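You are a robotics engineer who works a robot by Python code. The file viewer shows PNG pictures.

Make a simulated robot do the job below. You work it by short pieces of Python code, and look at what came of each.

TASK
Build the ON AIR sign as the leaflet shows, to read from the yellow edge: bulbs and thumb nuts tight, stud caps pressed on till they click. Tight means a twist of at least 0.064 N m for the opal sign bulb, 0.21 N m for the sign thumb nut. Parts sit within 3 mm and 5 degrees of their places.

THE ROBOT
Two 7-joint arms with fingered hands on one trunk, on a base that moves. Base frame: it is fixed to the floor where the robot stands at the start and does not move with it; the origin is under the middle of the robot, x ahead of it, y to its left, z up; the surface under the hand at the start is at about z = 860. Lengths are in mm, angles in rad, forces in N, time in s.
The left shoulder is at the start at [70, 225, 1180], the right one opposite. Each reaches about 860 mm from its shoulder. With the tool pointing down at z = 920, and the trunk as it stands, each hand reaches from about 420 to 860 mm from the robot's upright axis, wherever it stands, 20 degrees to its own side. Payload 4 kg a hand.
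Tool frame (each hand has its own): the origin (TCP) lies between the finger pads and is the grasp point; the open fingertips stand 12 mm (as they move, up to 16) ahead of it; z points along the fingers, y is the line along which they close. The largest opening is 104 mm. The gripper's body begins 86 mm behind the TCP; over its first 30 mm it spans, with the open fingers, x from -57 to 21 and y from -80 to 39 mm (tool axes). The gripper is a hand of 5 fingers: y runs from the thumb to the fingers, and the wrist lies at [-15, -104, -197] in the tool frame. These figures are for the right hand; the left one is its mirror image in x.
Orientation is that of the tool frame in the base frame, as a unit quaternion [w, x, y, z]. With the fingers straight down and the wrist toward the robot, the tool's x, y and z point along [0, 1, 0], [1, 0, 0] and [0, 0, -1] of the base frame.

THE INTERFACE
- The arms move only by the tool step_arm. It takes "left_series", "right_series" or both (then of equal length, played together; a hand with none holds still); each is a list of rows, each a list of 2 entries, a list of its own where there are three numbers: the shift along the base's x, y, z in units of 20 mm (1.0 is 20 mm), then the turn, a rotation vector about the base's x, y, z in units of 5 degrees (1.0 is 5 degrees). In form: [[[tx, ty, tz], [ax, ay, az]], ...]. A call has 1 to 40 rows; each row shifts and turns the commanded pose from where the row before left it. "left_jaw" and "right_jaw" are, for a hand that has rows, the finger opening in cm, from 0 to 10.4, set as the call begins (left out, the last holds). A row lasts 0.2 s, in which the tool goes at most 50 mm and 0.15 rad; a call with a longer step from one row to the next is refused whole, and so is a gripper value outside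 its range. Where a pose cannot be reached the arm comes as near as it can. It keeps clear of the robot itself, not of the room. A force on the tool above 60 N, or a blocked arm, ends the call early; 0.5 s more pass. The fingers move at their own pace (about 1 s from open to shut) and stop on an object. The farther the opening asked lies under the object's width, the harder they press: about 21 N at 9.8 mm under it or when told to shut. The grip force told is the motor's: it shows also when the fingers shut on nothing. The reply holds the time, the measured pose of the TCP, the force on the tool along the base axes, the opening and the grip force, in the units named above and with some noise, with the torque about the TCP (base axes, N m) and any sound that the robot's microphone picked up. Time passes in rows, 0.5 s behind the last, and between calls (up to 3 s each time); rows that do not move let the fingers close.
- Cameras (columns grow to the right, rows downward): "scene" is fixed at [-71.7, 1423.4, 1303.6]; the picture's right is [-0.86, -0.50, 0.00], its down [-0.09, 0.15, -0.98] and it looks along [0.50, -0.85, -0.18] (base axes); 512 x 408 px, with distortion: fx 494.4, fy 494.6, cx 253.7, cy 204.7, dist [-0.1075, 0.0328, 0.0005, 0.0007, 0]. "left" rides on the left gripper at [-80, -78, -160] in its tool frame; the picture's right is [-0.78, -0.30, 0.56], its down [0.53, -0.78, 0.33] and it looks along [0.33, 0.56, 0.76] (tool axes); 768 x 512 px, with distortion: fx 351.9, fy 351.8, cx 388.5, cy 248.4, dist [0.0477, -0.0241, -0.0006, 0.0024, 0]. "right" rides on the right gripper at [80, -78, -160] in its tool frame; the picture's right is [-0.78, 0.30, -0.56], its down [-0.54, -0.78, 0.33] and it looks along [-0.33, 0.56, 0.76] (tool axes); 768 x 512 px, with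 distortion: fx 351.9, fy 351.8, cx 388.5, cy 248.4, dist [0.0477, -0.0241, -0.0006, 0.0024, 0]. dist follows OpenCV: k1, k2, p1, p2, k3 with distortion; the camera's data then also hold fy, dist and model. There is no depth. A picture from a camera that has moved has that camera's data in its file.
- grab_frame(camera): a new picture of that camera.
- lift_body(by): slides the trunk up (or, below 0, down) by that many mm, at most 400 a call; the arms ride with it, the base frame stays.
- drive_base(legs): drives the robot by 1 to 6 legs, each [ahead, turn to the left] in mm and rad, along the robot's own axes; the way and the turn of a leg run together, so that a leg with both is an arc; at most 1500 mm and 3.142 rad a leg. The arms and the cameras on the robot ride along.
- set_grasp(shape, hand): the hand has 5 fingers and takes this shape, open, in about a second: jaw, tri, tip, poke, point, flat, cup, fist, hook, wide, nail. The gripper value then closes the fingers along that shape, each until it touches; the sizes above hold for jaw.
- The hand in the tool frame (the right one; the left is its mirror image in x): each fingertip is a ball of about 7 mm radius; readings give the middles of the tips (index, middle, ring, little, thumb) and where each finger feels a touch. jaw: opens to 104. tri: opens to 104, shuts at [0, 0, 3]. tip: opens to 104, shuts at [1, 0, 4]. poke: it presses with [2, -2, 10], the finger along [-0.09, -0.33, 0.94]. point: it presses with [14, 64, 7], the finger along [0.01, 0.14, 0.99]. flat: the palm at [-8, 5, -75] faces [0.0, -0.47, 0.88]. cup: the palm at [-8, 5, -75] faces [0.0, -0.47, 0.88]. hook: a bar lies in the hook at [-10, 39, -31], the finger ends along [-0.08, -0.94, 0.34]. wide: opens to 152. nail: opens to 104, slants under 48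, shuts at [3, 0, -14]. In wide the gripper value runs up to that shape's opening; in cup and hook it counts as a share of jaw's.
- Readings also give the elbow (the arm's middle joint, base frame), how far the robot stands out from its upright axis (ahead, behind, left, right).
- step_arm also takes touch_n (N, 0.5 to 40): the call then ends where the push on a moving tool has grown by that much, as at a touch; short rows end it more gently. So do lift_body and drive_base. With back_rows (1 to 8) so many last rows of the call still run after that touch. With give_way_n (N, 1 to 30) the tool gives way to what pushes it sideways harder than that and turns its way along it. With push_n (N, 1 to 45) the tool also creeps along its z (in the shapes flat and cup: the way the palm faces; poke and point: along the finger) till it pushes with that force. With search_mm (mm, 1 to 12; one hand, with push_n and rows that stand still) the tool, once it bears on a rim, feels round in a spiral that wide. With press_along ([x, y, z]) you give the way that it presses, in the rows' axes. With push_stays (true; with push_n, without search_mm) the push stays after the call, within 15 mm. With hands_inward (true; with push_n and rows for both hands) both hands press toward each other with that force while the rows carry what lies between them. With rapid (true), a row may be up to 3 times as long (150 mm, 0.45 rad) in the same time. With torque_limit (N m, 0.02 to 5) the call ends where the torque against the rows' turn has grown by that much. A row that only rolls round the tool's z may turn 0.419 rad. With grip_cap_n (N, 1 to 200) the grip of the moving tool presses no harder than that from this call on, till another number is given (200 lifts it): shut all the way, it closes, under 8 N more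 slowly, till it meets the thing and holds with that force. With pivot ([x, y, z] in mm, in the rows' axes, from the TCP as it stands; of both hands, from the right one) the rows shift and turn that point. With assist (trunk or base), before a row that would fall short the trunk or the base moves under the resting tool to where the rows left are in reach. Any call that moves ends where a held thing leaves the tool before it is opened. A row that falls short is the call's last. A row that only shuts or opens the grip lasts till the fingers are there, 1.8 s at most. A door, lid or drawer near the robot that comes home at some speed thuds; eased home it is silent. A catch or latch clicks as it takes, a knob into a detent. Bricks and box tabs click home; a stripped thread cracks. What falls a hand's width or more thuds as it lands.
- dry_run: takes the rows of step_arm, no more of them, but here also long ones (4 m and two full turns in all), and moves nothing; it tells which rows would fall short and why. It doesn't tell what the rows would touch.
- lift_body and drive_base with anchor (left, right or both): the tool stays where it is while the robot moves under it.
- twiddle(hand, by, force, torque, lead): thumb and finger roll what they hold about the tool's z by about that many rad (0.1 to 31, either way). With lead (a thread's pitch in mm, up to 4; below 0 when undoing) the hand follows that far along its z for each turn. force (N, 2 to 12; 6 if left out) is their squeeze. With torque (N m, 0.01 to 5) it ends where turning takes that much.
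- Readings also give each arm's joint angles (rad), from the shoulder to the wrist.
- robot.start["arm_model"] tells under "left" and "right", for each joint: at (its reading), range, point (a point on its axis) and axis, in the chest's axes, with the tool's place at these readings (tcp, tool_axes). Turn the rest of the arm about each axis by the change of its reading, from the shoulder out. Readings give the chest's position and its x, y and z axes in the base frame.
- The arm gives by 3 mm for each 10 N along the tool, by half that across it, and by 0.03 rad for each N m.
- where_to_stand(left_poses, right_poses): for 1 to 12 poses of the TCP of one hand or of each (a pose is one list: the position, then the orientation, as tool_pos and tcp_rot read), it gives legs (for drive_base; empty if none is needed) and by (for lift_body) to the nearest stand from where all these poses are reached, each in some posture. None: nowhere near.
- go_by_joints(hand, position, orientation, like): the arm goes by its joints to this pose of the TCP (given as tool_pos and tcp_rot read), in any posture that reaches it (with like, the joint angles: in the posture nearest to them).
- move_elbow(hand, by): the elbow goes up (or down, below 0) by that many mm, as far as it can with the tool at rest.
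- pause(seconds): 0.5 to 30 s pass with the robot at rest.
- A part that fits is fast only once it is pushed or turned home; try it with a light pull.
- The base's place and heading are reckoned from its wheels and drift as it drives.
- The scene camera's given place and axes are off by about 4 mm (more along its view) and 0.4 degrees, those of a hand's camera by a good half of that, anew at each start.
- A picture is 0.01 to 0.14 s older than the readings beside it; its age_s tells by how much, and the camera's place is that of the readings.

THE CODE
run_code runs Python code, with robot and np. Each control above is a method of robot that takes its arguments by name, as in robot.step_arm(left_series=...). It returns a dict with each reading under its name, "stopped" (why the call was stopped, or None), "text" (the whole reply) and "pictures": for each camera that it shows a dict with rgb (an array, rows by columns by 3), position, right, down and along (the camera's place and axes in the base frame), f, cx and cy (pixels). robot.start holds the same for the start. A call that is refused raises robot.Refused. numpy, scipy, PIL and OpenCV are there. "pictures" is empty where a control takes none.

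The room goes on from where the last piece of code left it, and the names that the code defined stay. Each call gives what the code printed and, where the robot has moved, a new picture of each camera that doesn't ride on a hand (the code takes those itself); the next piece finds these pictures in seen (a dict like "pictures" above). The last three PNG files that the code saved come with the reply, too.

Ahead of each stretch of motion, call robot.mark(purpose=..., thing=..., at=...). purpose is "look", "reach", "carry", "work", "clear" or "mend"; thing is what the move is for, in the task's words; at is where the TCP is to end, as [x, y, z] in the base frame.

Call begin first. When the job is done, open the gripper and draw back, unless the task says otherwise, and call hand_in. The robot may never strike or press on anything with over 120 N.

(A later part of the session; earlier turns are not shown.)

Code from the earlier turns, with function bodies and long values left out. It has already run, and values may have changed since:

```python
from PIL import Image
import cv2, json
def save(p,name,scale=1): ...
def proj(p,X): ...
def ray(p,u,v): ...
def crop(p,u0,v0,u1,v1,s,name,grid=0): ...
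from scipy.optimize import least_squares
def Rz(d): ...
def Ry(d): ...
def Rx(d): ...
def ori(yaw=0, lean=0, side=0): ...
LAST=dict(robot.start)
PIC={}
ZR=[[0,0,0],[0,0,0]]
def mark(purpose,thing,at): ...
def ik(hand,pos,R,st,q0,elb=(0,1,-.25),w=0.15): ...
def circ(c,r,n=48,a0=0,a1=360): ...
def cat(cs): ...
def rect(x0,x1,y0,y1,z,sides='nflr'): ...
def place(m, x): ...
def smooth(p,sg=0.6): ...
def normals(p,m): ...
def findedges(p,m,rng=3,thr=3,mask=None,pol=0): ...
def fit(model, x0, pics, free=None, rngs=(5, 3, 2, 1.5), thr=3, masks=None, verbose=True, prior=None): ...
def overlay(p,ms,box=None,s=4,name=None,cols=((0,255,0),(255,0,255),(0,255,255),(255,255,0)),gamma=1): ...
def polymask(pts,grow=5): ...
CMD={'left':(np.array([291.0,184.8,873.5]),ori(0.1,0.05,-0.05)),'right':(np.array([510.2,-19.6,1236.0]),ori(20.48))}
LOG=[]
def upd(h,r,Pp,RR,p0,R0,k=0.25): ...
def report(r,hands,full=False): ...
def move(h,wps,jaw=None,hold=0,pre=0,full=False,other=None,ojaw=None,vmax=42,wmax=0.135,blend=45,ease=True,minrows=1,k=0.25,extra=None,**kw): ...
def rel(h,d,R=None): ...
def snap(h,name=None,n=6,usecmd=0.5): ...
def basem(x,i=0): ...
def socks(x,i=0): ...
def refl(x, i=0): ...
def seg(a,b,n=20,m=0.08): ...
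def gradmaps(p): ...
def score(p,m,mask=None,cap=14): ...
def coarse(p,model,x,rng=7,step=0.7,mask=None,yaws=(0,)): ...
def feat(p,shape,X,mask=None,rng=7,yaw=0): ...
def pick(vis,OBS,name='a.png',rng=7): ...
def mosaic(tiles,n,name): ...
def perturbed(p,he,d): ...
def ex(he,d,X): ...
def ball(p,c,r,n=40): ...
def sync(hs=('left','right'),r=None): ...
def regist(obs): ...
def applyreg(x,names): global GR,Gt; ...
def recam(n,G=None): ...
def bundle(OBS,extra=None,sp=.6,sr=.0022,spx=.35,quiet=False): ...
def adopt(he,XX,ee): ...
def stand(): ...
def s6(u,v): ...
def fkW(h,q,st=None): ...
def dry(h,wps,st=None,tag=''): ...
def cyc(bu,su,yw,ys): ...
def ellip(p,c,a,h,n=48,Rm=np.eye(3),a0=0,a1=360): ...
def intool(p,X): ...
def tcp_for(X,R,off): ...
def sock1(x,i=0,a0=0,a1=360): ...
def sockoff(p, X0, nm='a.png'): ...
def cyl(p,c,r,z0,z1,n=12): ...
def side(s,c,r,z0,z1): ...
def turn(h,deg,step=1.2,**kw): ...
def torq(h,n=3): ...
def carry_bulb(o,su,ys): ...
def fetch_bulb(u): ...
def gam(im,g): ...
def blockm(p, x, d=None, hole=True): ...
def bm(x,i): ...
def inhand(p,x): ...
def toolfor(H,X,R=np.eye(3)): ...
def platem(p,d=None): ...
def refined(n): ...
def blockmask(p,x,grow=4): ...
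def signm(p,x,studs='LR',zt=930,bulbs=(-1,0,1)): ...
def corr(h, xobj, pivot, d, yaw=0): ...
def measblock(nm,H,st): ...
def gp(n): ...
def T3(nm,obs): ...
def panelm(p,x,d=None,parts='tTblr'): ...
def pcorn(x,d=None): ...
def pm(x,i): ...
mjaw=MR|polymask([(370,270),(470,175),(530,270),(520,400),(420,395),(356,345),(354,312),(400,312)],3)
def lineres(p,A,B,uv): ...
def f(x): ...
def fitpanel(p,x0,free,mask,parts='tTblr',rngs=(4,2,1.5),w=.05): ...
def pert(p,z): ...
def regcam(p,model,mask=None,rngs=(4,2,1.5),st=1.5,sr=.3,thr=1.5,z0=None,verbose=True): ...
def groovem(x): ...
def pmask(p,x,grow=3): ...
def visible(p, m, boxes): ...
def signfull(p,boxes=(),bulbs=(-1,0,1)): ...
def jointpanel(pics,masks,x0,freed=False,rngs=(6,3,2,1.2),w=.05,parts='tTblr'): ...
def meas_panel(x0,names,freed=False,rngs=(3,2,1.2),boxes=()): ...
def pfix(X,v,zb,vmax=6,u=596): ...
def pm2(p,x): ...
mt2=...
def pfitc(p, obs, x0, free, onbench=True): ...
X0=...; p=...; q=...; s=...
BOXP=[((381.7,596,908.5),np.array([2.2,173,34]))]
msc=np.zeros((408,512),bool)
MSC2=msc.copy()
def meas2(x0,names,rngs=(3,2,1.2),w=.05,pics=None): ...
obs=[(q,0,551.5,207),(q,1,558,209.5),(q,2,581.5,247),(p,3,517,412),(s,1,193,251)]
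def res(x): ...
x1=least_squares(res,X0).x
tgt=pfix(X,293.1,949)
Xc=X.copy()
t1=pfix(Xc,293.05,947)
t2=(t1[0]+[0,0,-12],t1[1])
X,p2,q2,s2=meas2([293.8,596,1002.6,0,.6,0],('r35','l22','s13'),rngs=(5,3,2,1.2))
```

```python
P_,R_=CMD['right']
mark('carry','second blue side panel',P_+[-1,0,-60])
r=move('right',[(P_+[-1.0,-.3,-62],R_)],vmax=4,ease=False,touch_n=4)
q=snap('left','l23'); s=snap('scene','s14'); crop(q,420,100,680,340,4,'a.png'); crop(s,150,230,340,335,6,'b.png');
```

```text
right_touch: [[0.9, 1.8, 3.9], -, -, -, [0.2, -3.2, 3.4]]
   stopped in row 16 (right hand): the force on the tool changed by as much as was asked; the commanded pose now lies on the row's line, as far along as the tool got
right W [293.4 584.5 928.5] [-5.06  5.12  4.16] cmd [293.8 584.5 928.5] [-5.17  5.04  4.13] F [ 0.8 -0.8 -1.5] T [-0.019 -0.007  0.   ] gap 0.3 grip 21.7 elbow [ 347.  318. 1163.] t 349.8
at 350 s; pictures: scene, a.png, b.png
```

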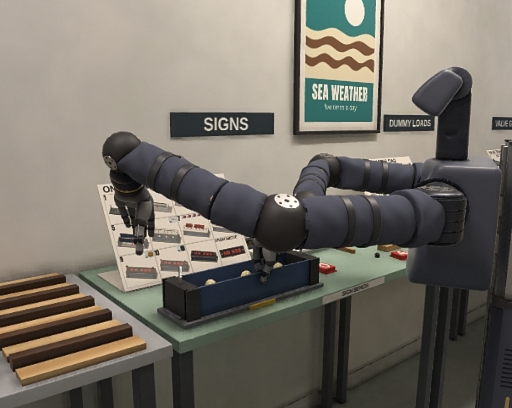

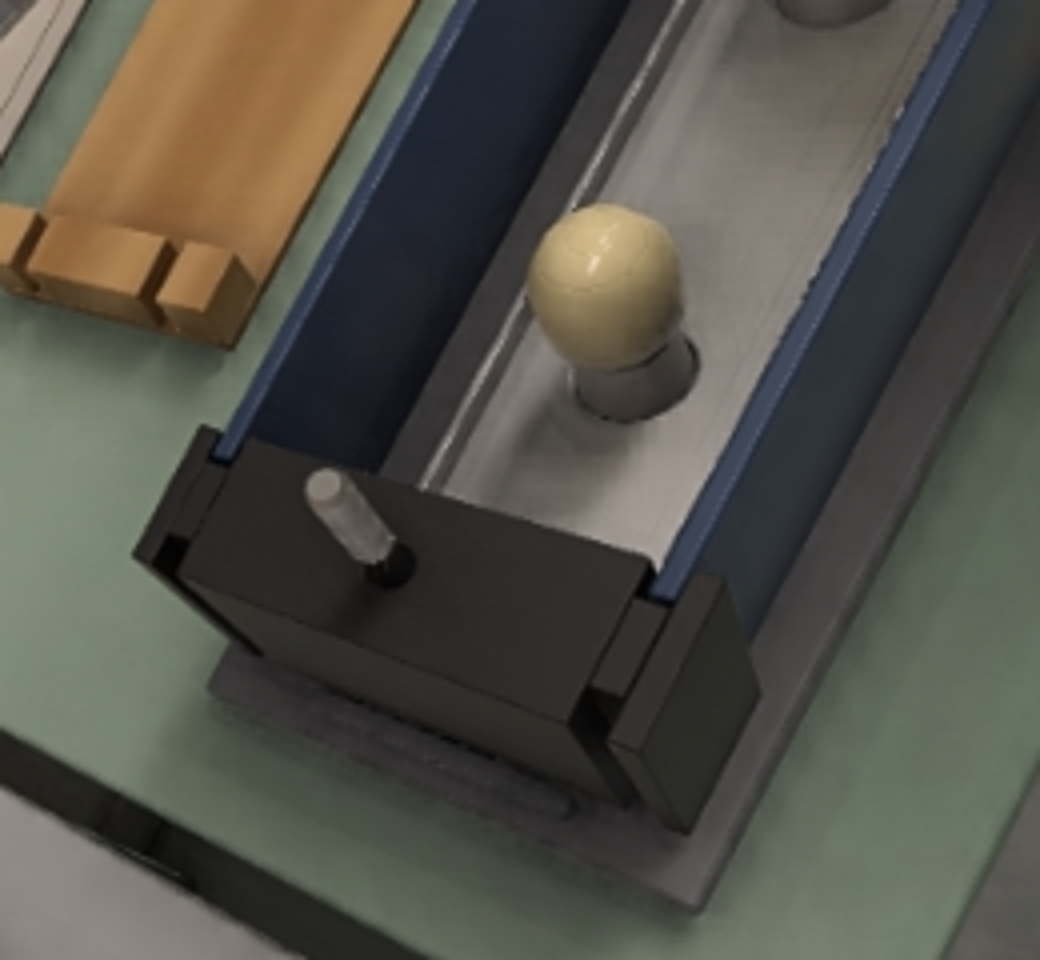

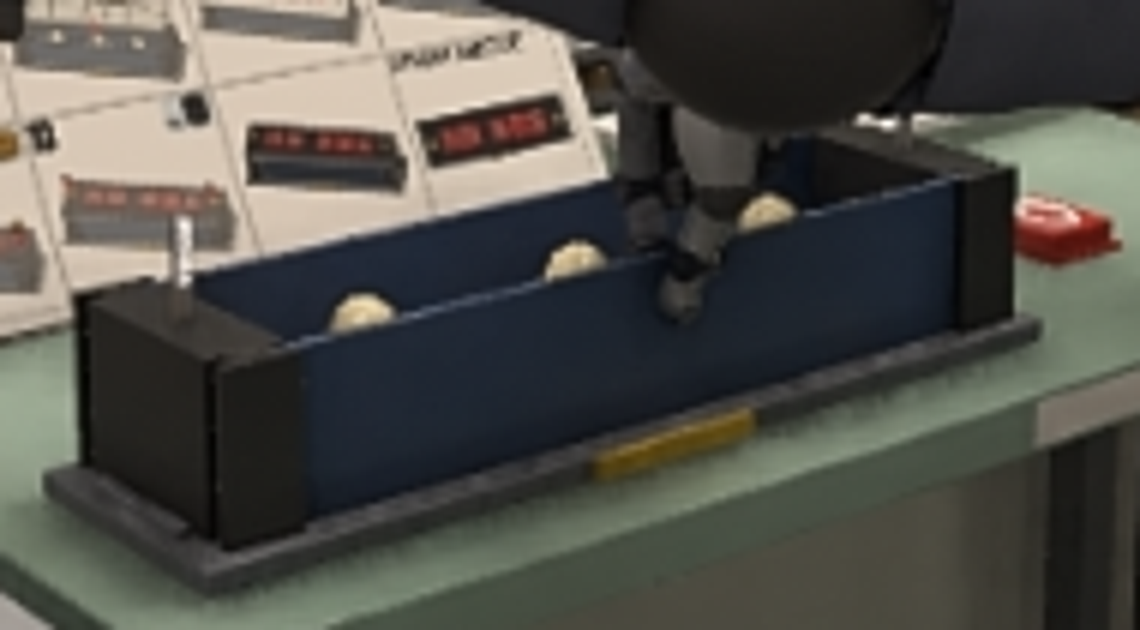

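```python
for k in ['r13','r14','r15','r16','l13','l14','l15','l16','l17']: print(k,PIC[k]['tips'])
P_,R_=CMD['right']
wps=[(P_+[0,0,50],R_),((370,520,1035),ori(-3,3,2)),((540,230,1010),ori(0)),((580,156,945),ori(0))]
ok=dry('right',wps+[((580,156,877),ori(0)),((560,156,930),ori(0)),((430,220,1012),ori(0)),((337,598,1005),ori(0)),((337,598,946),ori(0))])
if ok:
    mark('clear','second blue side panel',P_+[0,0,50])
    r=move('right',wps[:1],jaw=16,pre=2,vmax=25) if 0 else None
    mark('reach','white letter plate',wps[-1][0])
    r=move('right',wps,jaw=16,pre=2,vmax=38)
    r=robot.set_grasp(shape='wide',hand='right'); report(r,['right'])
    p=snap('right','r36'); save(p,'a.png',2)
    print(LAST['right_fingertips'])
```

```text
r13 [[5.9, 63.3, 0.6], [-11.3, 59.2, 4.0], [-26.9, 53.1, -0.3], [-43.1, 51.8, -16.0], [-0.7, -61.1, 1.0]]
r14 [[5.7, 61.9, 0.9], [-11.3, 59.2, 4.0], [-26.9, 53.1, -0.3], [-43.1, 51.8, -16.0], [-0.7, -61.1, 1.0]]
r15 [[6.3, 59.9, 1.2], [-11.4, 58.2, 3.5], [-26.9, 53.1, -0.3], [-43.1, 51.8, -16.0], [-0.6, -61.7, 0.4]]
r16 [[6.9, 60.3, 1.9], [-10.4, 58.0, 4.0], [-26.9, 53.1, -0.3], [-43.1, 51.8, -16.0], [-0.5, -61.9, 0.0]]
l13 [[-6.4, 60.9, 0.6], [10.1, 59.2, 4.0], [27.7, 54.0, -0.1], [43.3, 53.2, -17.0], [-0.3, -61.5, 1.0]]
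l14 [[-5.9, 59.5, 1.9], [10.4, 57.3, 4.1], [27.7, 54.0, -0.1], [43.3, 53.2, -17.0], [0.4, -62.7, 0.2]]
l15 [[-6.2, 58.9, 1.5], [10.4, 57.3, 4.1], [27.7, 54.0, -0.1], [43.3, 53.2, -17.0], [0.4, -62.7, 0.2]]
l16 [[-5.8, 57.9, 2.1], [10.7, 56.0, 4.7], [27.7, 54.0, -0.1], [43.3, 53.2, -17.0], [0.9, -64.2, -0.1]]
l17 [[-5.7, 68.8, -4.2], [10.5, 69.2, -2.8], [27.7, 70.5, -7.4], [43.0, 66.5, -25.1], [0.0, -70.4, -4.0]]
 right every row is in reach
right W [577.6 156.5 945.9] [-0.12  0.18  0.05] cmd [579.5 156.  945.1] [-0.03  0.05  0.01] F [-0.5  0.   0. ] T [-0.036  0.04  -0.04 ] gap 17.2 grip 0.1 elbow [ 370. -153. 1160.] t 354.9
right W [577.8 156.4 944.7] [-0.1   0.24 -0.04] cmd [579.5 156.  945.1] [-0.03  0.05  0.01] F [-0.5  0.3 -0.3] T [-0.008 -0.035  0.   ] gap 146.6 grip 0.0 elbow [ 370. -153. 1160.] t 355.9
[[4.5, 79.7, -13.3], [-10.9, 75.7, -10.1], [-27.9, 74.7, -11.6], [-47.0, 68.0, -26.7], [-1.9, -81.9, -13.5]]
at 356 s; pictures: scene, a.png
```

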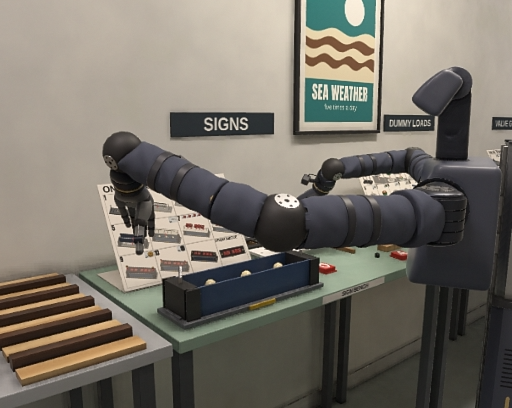

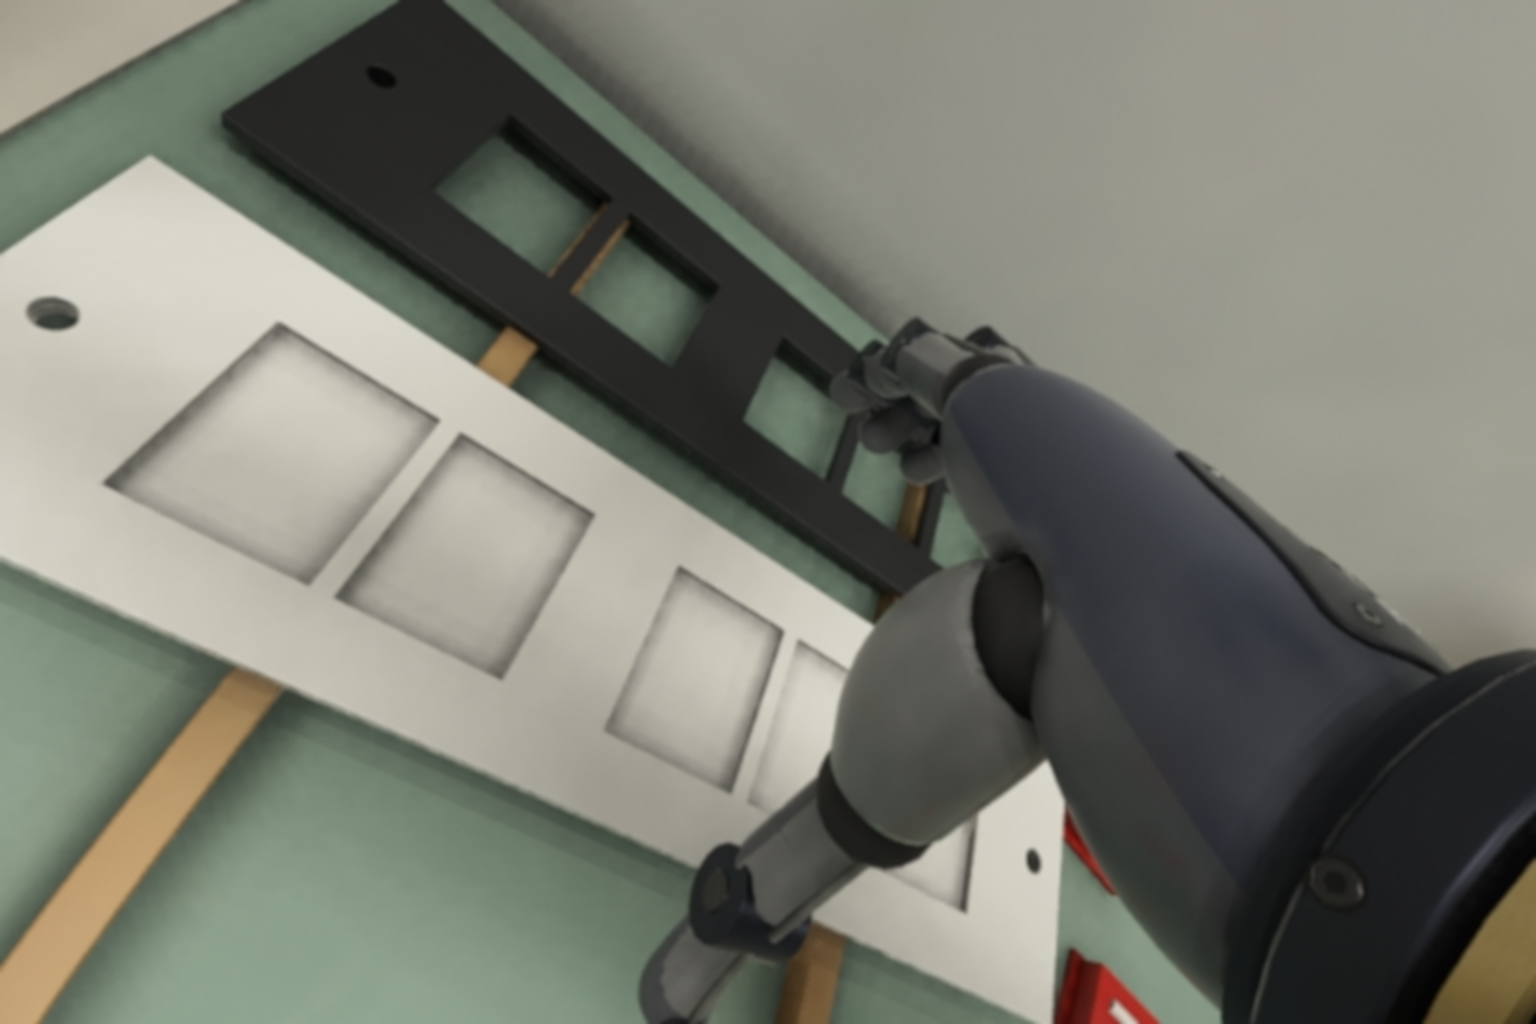

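```python
WD=dict(hw=54,hl=202,r=4.5,pw=24.75,ph=30.75,hs=184.9,o=[126.5,70.5,-13.6,-69.6,-125.7],t=6.3)
def whitem(p,x,d=None,pock=range(5),holes=(1,-1),outline=True):
    d=d or WD; R=Rz(x[3])@(Ry(x[4])@Rx(x[5]) if len(x)>5 else np.eye(3)); c=R.T@(p['position']-np.array(x[:3])); hw,hl,t=d['hw'],d['hl'],d['t']; cs=[]
    if outline:
        for s in(-1,1):
            z=-t if c[0]*s>hw else 0; cs.append(seg((s*hw,-hl,z),(s*hw,hl,z),60,.01))
            z=-t if c[1]*s>hl else 0; cs.append(seg((-hw,s*hl,z),(hw,s*hl,z),24,.03))
    for k in pock: cs.append(rect(-d['ph'],d['ph'],d['o'][k]-d['pw'],d['o'][k]+d['pw'],0))
    for s in holes: cs.append(circ((0,s*d['hs'],0),d['r'],32))
    return place(cat(cs),x)
MW=polymask([(320,512),(320,480),(345,425),(412,380),(420,330),(470,280),(425,235),(412,195),(455,155),(500,160),(768,330),(768,512),(610,512),(520,378),(465,425),(405,462),(400,480),(362,490),(360,512)],4)
def dW(z): return dict(WD,hw=z[0],hl=z[1],r=z[2],pw=z[3],ph=z[4],o=list(z[5:10]))
z0=np.r_[580,154.3,880.4,0,0,0,54,202,4.5,24.75,30.75,WD['o']]
z=fit(lambda z,i:whitem(p,z[:6],dW(z[6:])),z0,[p],free=range(16),masks=[MW],rngs=(5,3,2,1.5),thr=1.5,prior=lambda z:(z-z0)*np.r_[.05,.05,.3,.05,1,1,[.3]*10])
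overlay(p,[whitem(p,z[:6],dW(z[6:]))],[0,60,580,512],2.6,'a.png',gamma=.9)
```

```text
fit [ 580.12  154.73  882.07   -0.14   -0.43   -0.12   53.73  201.83    4.52   24.77   30.76  125.9    70.07  -13.59  -69.34 -125.23] n [464] med 0.12 sd [0.08 0.2  0.17 0.03 0.19 0.08 0.09 0.12 0.06 0.04 0.06 0.14 0.21 0.26 0.3  0.24]
at 356 s; pictures: a.png
```

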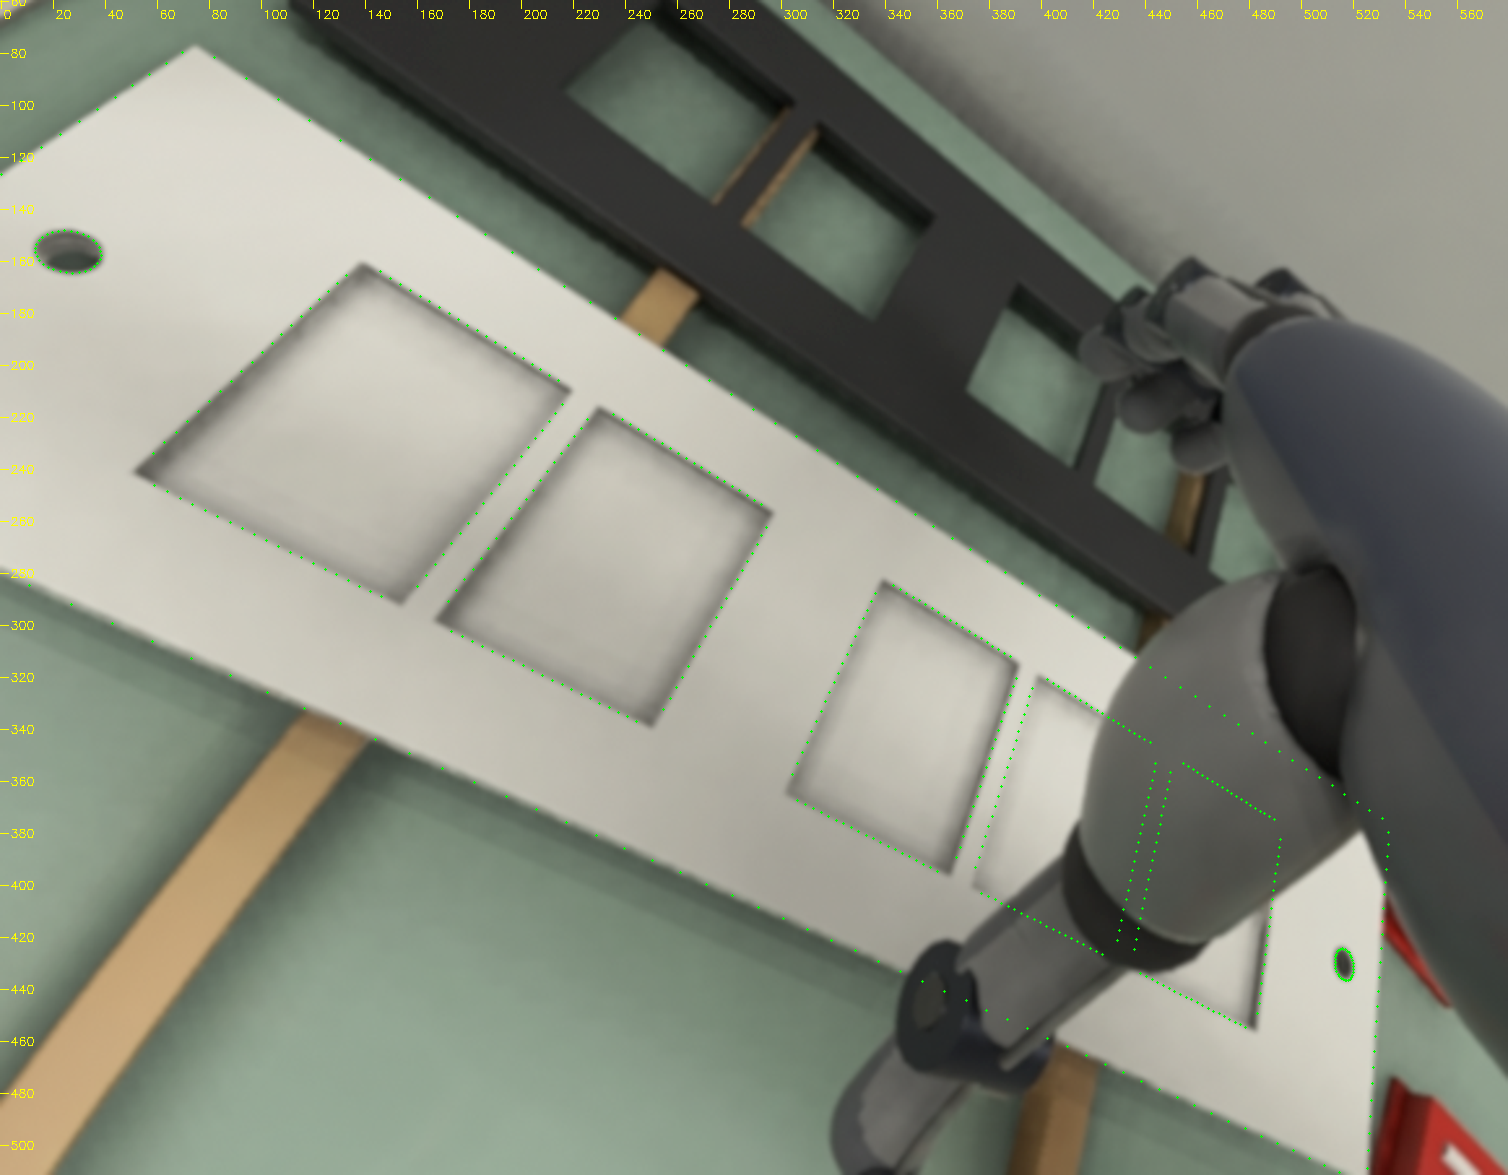

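```python
WD=dW(z[6:]); XW=z[:6].copy()
c=place((np.array([[0,184.9,0.]]),np.array([[0,1,0.]])),XW)[0][0]
overlay(p,[circ(c,4.5),circ(c-[0,0,5],4.5),circ(c-[0,0,7],4.5),circ(c-[0,0,9],4.5)],[5,140,50,180],22,'b.png',gamma=.8)
d=XW[:3]-p['tp']; print(d)
P_,R_=CMD['right']; tg=np.array([P_[0]+d[0]-.6,P_[1]+d[1],P_[2]+d[2]-3.0]); print(tg)
```

```text
[  2.3684267   -1.63761505 -62.6152838 ]
[581.2620921  154.39797832 879.49408488]
at 356 s; pictures: b.png
```

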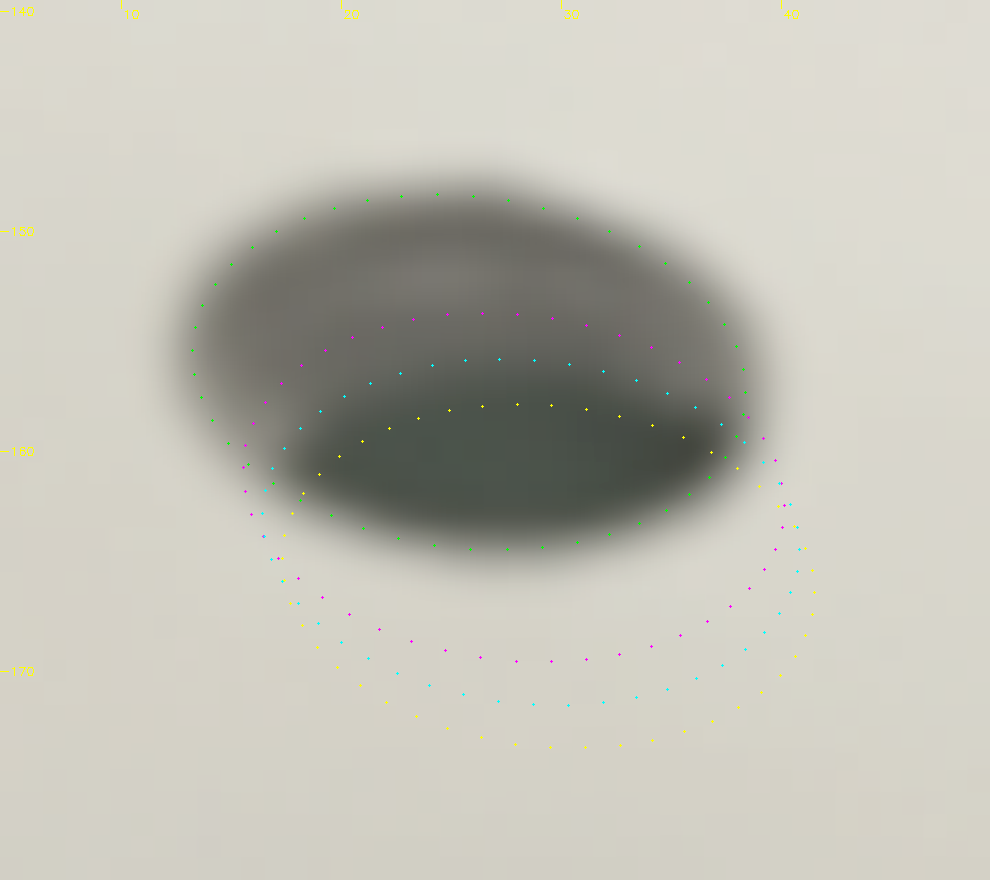

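```python
WD['t']=7.5
tg=np.array([580.8,154.4,878.9])
mark('reach','white letter plate',tg)
r=move('right',[(tg+[0,0,25],ori(-.1))],jaw=119,vmax=14,ease=False)
r=move('right',[(tg,ori(-.1))],vmax=5,ease=False,touch_n=3)
p=snap('right','r37'); print(LAST['right_fingertips'])
MW2=polymask([(335,455),(338,420),(360,385),(400,365),(412,320),(470,275),(420,255),(402,222),(425,195),(455,170),(500,160),(768,330),(768,512),(610,512),(520,378),(465,420),(405,440),(365,470)],5)
X=fit(lambda x,i:whitem(p,x),XW,[p],masks=[MW2],rngs=(6,3,2,1.5),thr=1.5,prior=lambda x:(x-XW)*.2); inhand(p,X)
overlay(p,[whitem(p,X)],[0,0,768,512],2,'a.png',gamma=.9)
```

```text
right W [580.3 154.  903.7] [-0.13  0.27 -0.05] cmd [580.6 154.2 903.8] [-0.11  0.07 -0.01] F [-0.7 -0.8 -0.7] T [0.006 0.013 0.   ] gap 120.6 grip 0.1 elbow [ 374. -149. 1151.] t 356.9
right W [580.6 153.9 878.7] [-0.2  -0.26 -0.09] cmd [580.8 154.1 878.7] [-0.12 -0.07 -0.02] F [0.5 1.  0.7] T [ 0.004 -0.009 -0.02 ] gap 117.7 grip 0.0 elbow [ 378. -147. 1143.] t 358.4
[[5.8, 65.8, -0.9], [-11.4, 67.2, -0.2], [-27.8, 67.8, -4.0], [-42.5, 64.1, -23.9], [-0.2, -66.8, -2.7]]
fit [580.02 155.22 882.71  -0.21  -0.08  -0.06] n [300] med 0.13 sd [0.04 0.03 0.07 0.02 0.11 0.04]
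  in tool [ 1.31 -0.59 -4.04] rel. angles [-0.01 -0.34  0.03]
at 358 s; pictures: scene, a.png
```

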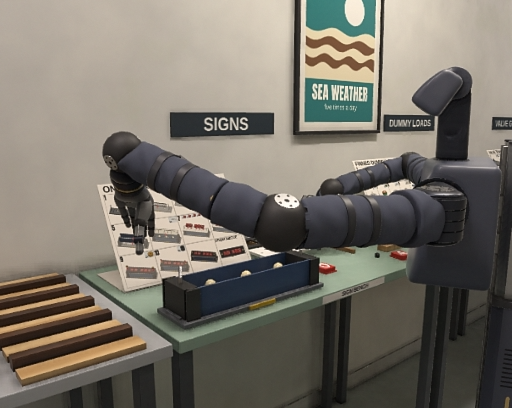

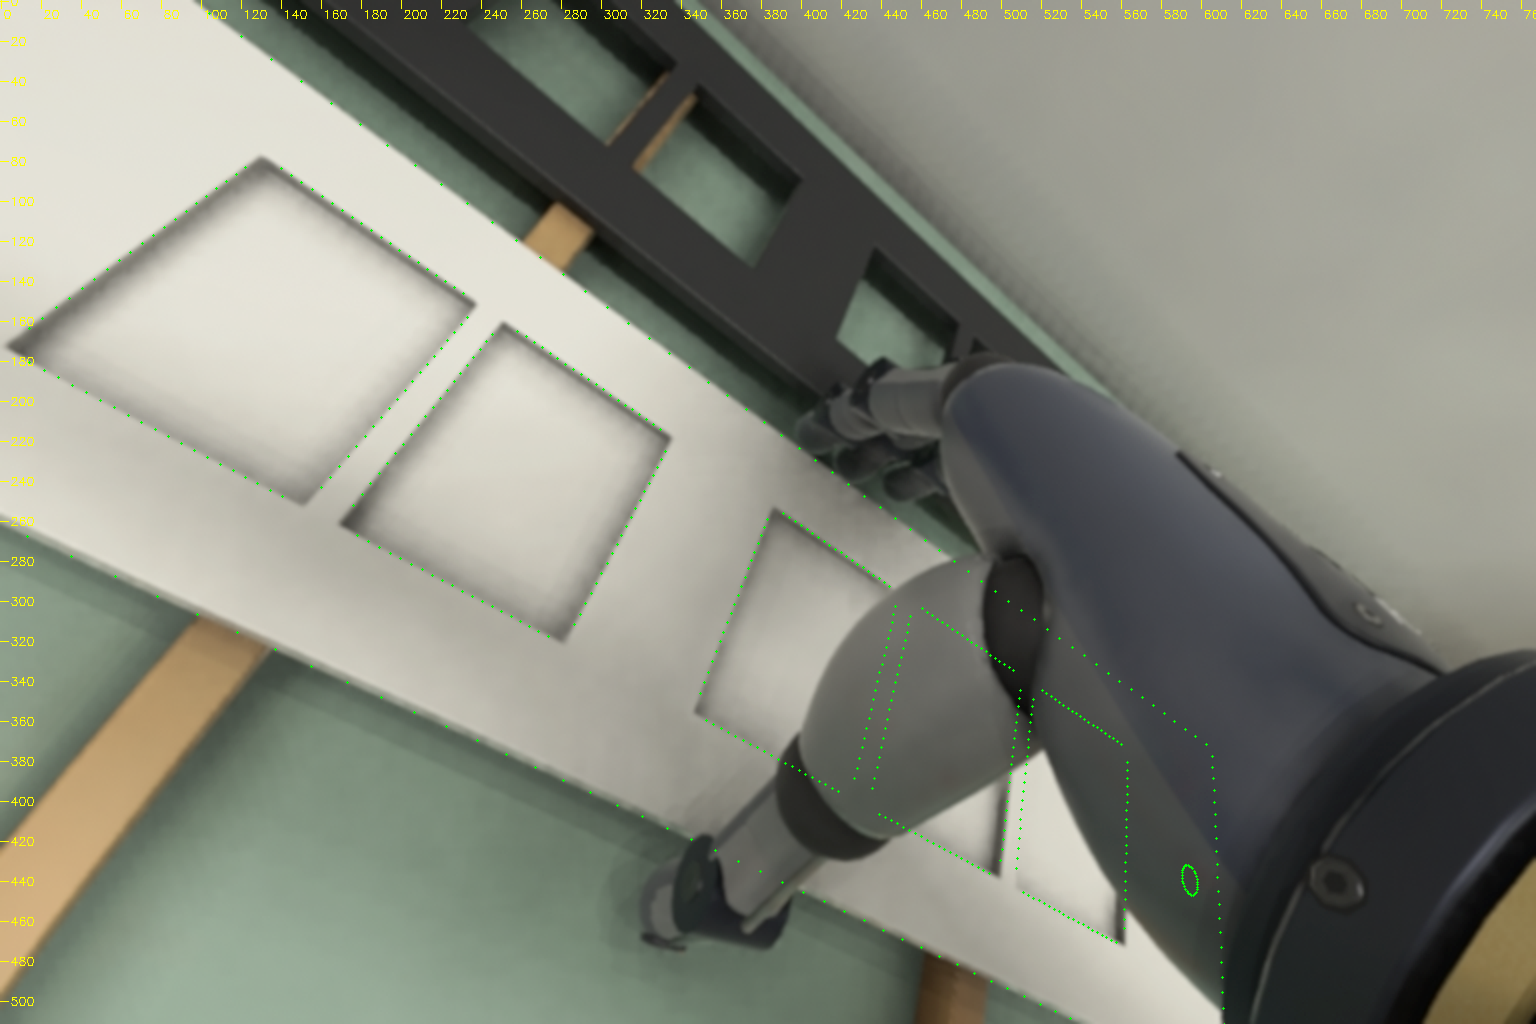

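```python
P_,R_=CMD['right']
r=robot.step_arm(right_series=[ZR],right_jaw=9.4); report(r,['right']); print(LAST['right_fingertips'])
mark('carry','white letter plate',(337.4,596,1004))
r=move('right',[(P_+[0,0,14],R_),(P_+[-12,0,45],R_)],vmax=10,blend=10,hold=1)
p=snap('right','r38'); x0=X+np.r_[-12,0,45,0,0,0]
X=fit(lambda x,i:whitem(p,x),x0,[p],masks=[MW2],rngs=(8,5,3,2,1.5),thr=1.5,prior=lambda x:(x-x0)*.2); HW=inhand(p,X)
overlay(p,[whitem(p,X)],[0,0,768,512],2,'a.png',gamma=.9); print(LAST['right_fingertips'])
```

```text
right_touch: [[6.3, 52.7, -1.8], [-10.4, 52.3, 4.6], [-27.8, 53.1, 0.1], -, [0.4, -54.5, -2.5]]
right W [580.9 154.2 880.1] [-0.02  0.1   0.04] cmd [580.8 154.1 878.7] [-0.12 -0.07 -0.02] F [ 0.7 -0.9  4.7] T [ 0.032 -0.084  0.06 ] gap 96.5 grip 12.9 elbow [ 376. -148. 1146.] t 359.5
[[5.8, 59.6, 2.6], [-11.4, 57.8, 4.3], [-27.8, 58.0, -0.7], [-44.0, 53.9, -18.1], [0.7, -59.3, 0.7]]
   stopped in row 5 (right hand): the held thing left the tool; the commanded pose is now the measured one
right W [579.7 154.6 899.6] [-0.05 -0.27 -0.07] cmd [578.1 154.  899.6] [-0.1  -0.12 -0.04] F [ 0.4  0.6 -0.1] T [ 0.028  0.011 -0.01 ] gap 94.1 grip 0.0 elbow [ 374. -147. 1154.] t 360.9
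fit [569.11 155.78 926.73  -0.31  -3.46  -0.03] n [141] med 0.13 sd [0.07 0.06 0.15 0.04 0.22 0.1 ]
  in tool [  1.15 -10.68 -27.04] rel. angles [-0.27 -3.72  0.04]
[[5.8, 48.7, 5.2], [-11.0, 54.9, 3.9], [-28.7, 54.1, -0.3], [-42.9, 53.0, -17.6], [-0.2, -54.8, 3.1]]
at 361 s; pictures: scene, a.png
```

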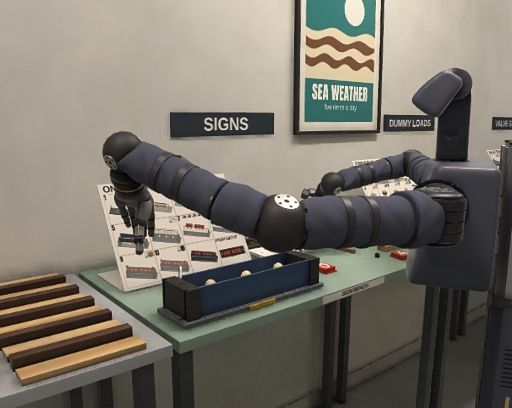

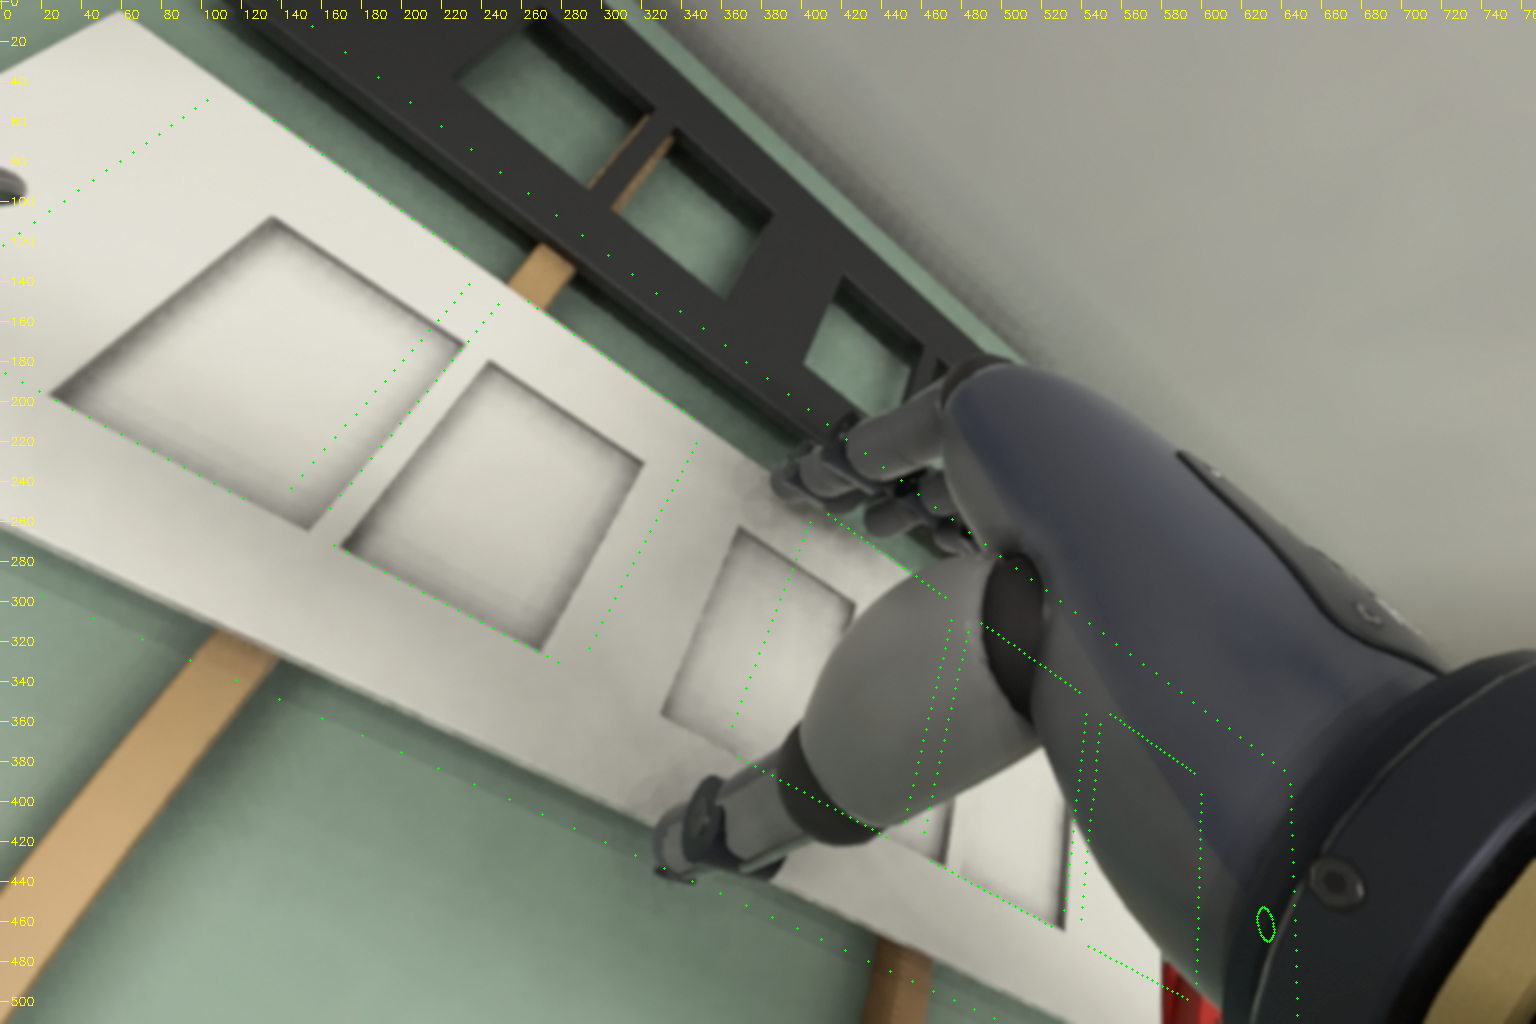

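```python
x0=np.array([580,155,882.5,-.2,0,0])
X=fit(lambda x,i:whitem(p,x),x0,[p],masks=[MW2],rngs=(6,3,2,1.5),thr=1.5,prior=lambda x:(x-x0)*.2); inhand(p,X)
def tooldots(p,box,s,name,pts):
    im=crop(p,*box,s,None,10).copy(); im=(255*(im/255.)**.6).astype(np.uint8)
    for q_ in pts:
        u,v=proj(p,p['tp']+p['tR']@np.array(q_,float))[0]; cv2.circle(im,(int((u-box[0]+.5)*s),int((v-box[1]+.5)*s)),3,(0,255,0),-1)
    Image.fromarray(im).save(name)
tooldots(PIC['r37'],[300,360,460,490],8,'a.png',PIC['r37']['tips'])
tooldots(PIC['r38'],[300,360,460,490],8,'b.png',PIC['r38']['tips'])
tooldots(PIC['r37'],[380,160,520,280],8,'c.png',PIC['r37']['tips'])
```

```text
fit [580.94 155.22 882.35  -0.28  -0.3   -0.02] n [338] med 0.15 sd [0.04 0.03 0.07 0.02 0.11 0.03]
  in tool [ 0.66  1.36 17.29] rel. angles [-0.23 -0.57  0.06]
at 361 s; pictures: a.png, b.png, c.png
```

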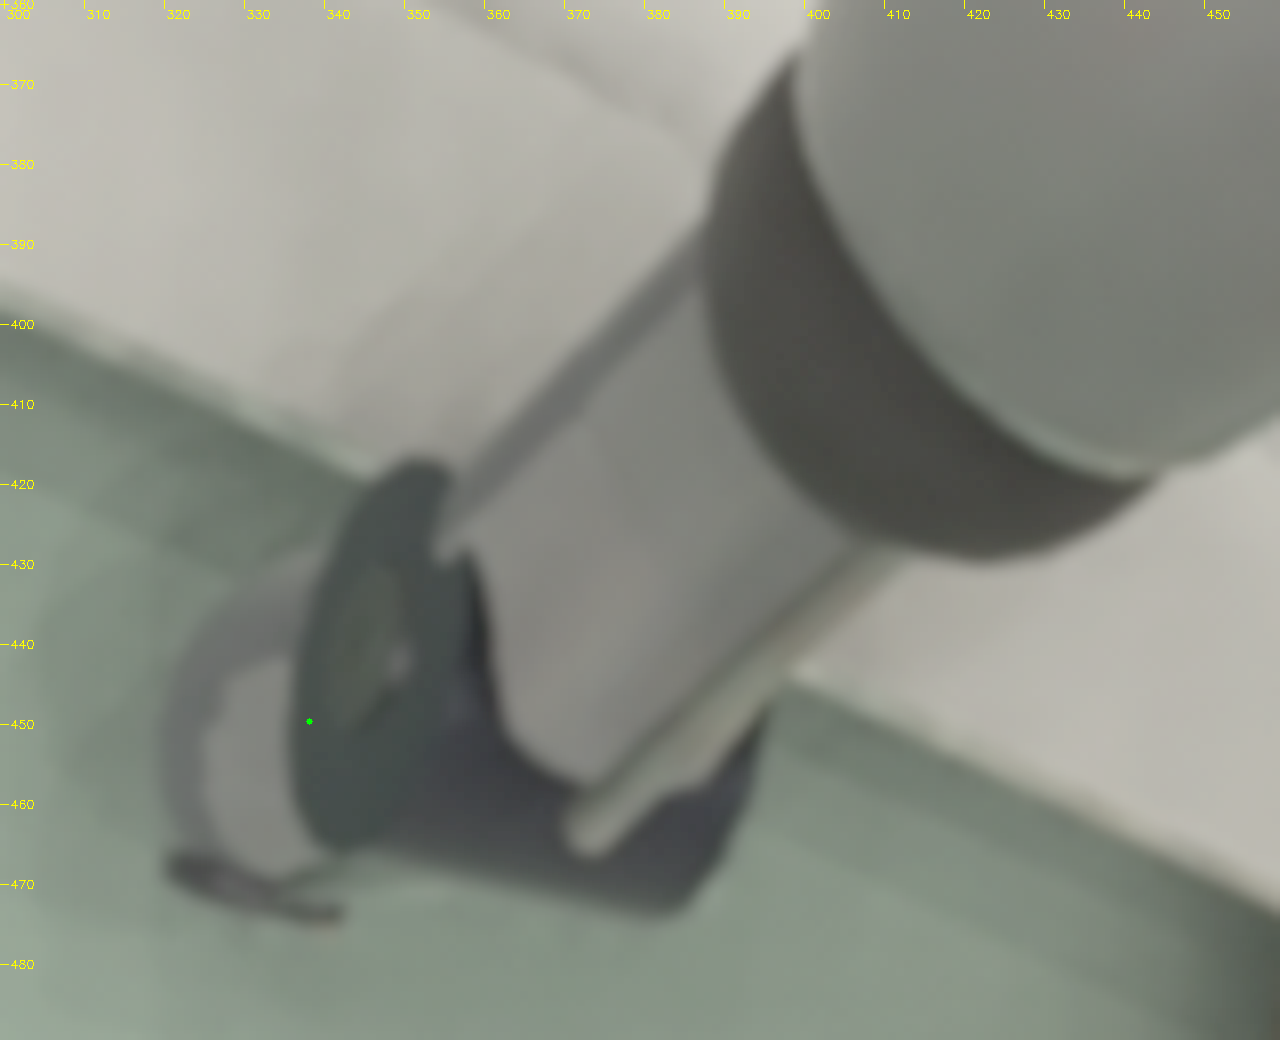

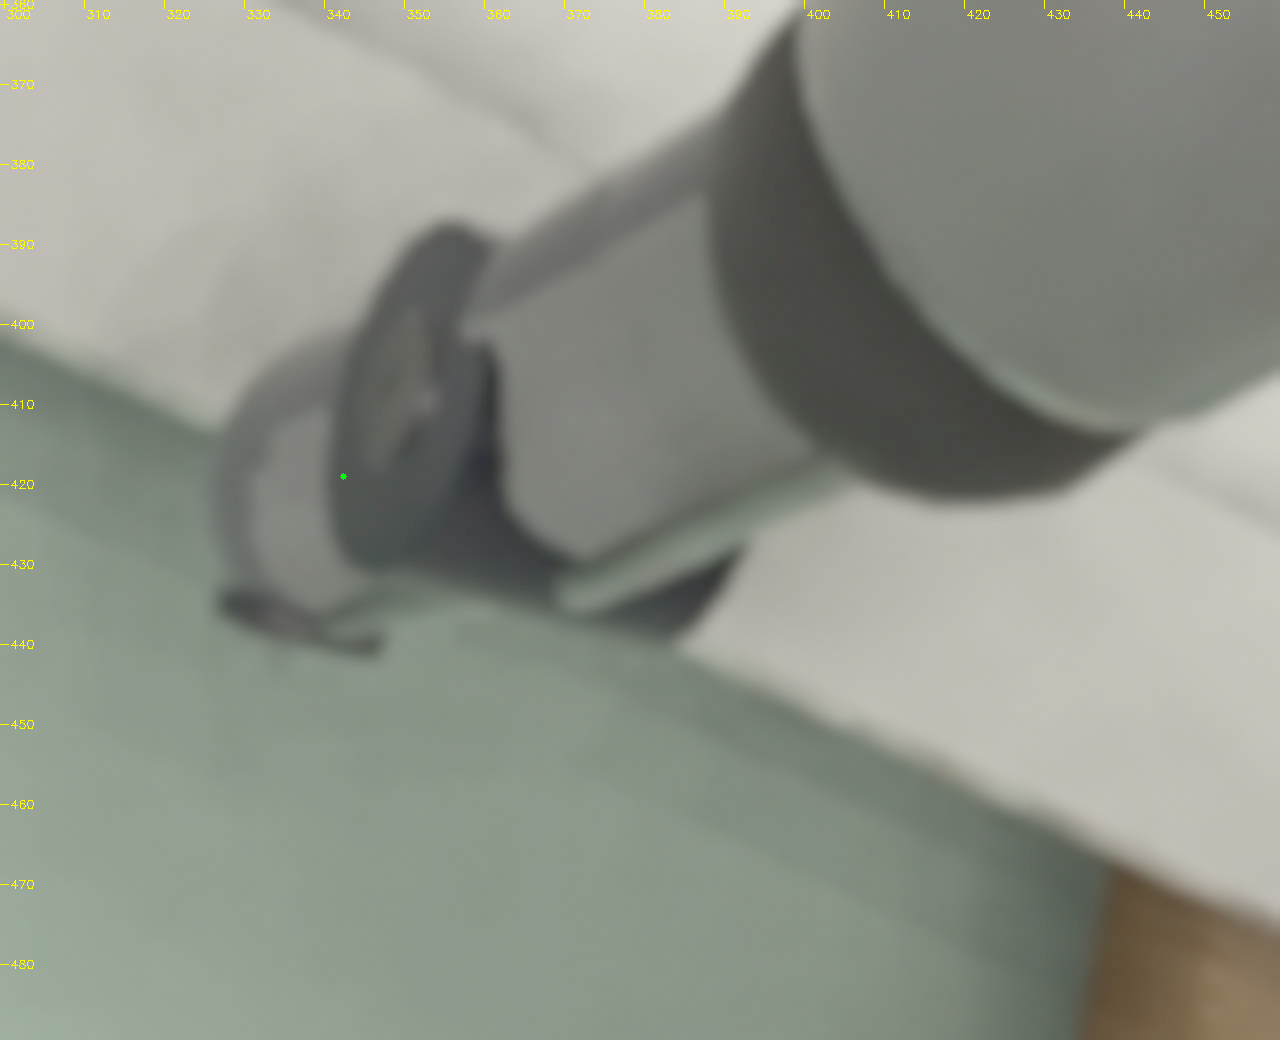

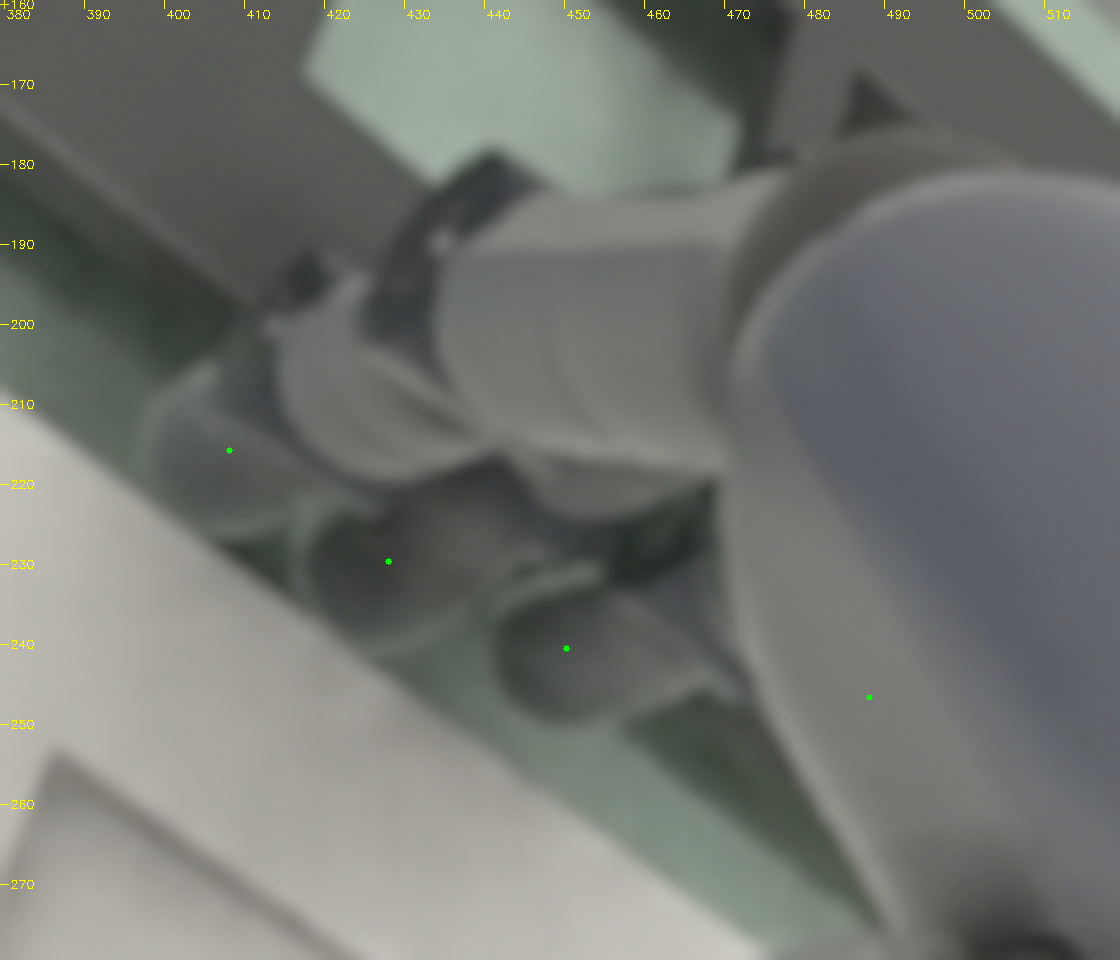

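```python
def onx(p,u,v,x0):
    o=intool(p,p['position']); d=p['tR'].T@ray(p,u,v); return o+d*(x0-o[0])/d[0]
for k,uv in (('r37',(366.5,446)),('r38',(368.5,414))):
    j=onx(PIC[k],*uv,0); t=np.array(PIC[k]['tips'][4]); print(k,'thumb IP',np.round(j,1),'tip',t,'splay',np.degrees(np.arctan2(j[1]-t[1],t[2]-j[2])))
for nm,uv in (('DIP',(424,207)),('PIP',(448,200))):
    print(nm,np.round(onx(PIC['r37'],*uv,6),1),np.round(onx(PIC['r37'],*uv,9),1))
print(PIC['r37']['tips'])
for k in ['r12','r13','r14','r15','l13']:
    pass
save(PIC['r14'],'a.png',2)
print([ (i,np.round(l[1],1)) for i,l in enumerate(LOG) if l[0]=='right'][-40:])
```

```text
r37 thumb IP [  0.  -63.6 -24.4] tip [ -0.2 -66.8  -2.7] splay 8.326601796691746
r38 thumb IP [  0.  -52.2 -18.6] tip [ -0.2 -54.8   3.1] splay 6.872050238218349
DIP [  6.   63.5 -17.8] [  9.   57.7 -23.5]
PIP [  6.   54.9 -41. ] [  9.   49.4 -45.8]
[[5.8, 65.8, -0.9], [-11.4, 67.2, -0.2], [-27.8, 67.8, -4.0], [-42.5, 64.1, -23.9], [-0.2, -66.8, -2.7]]
[(16, array([339.5, 595.6, 928.7])), (17, array([339.2, 596.7, 928.1])), (18, array([ 399.8, -184.5,  904.5])), (19, array([ 400.9, -184. ,  904.7])), (20, array([337.4, 491.1, 945.5])), (21, array([338.5, 490.6, 929.1])), (22, array([ 717., -195.,  975.])), (23, array([ 723.7, -193.7,  916. ])), (26, array([ 723.7, -193.7,  915.9])), (29, array([ 720.3, -192.5,  956.4])), (31, array([ 337.2,  412.9, 1055.6])), (33, array([ 339. ,  412.3, 1050.6])), (35, array([ 339. ,  412.4, 1020.5])), (37, array([ 339. ,  412.5, 1019. ])), (39, array([338.8, 411.7, 935.5])), (41, array([ 700.,  289., 1010.])), (43, array([785., 283., 948.])), (44, array([780., 283., 946.])), (45, array([783.3, 285. , 914. ])), (46, array([779., 285., 914.])), (47, array([740., 185., 990.])), (48, array([ 382.5,  589.7,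 1017.1])), (49, array([ 385.2,  590.2, 1000.9])), (50, array([383.2, 592.2, 999.5])), (51, array([384.8, 591.8, 928. ])), (52, array([ 560.,  330., 1130.])), (53, array([770., 415., 932.])), (54, array([783.3, 488. , 916. ])), (55, array([784.8, 330. , 916. ])), (56, array([785.3, 124. , 916. ])), (57, array([783.9, 284. , 915. ])), (58, array([765., 195., 990.])), (59, array([ 292.2,  591.5, 1015.6])), (60, array([ 294.9,  584.4, 1002.2])), (61, array([295.3, 584.6, 988.9])), (62, array([294.1, 584.4, 928.5])), (63, array([580., 156., 945.])), (64, array([580.8, 154.4, 903.9])), (65, array([580.8, 154.4, 878.9])), (66, array([578. , 154.1, 899.6]))]
at 361 s; pictures: a.png
```

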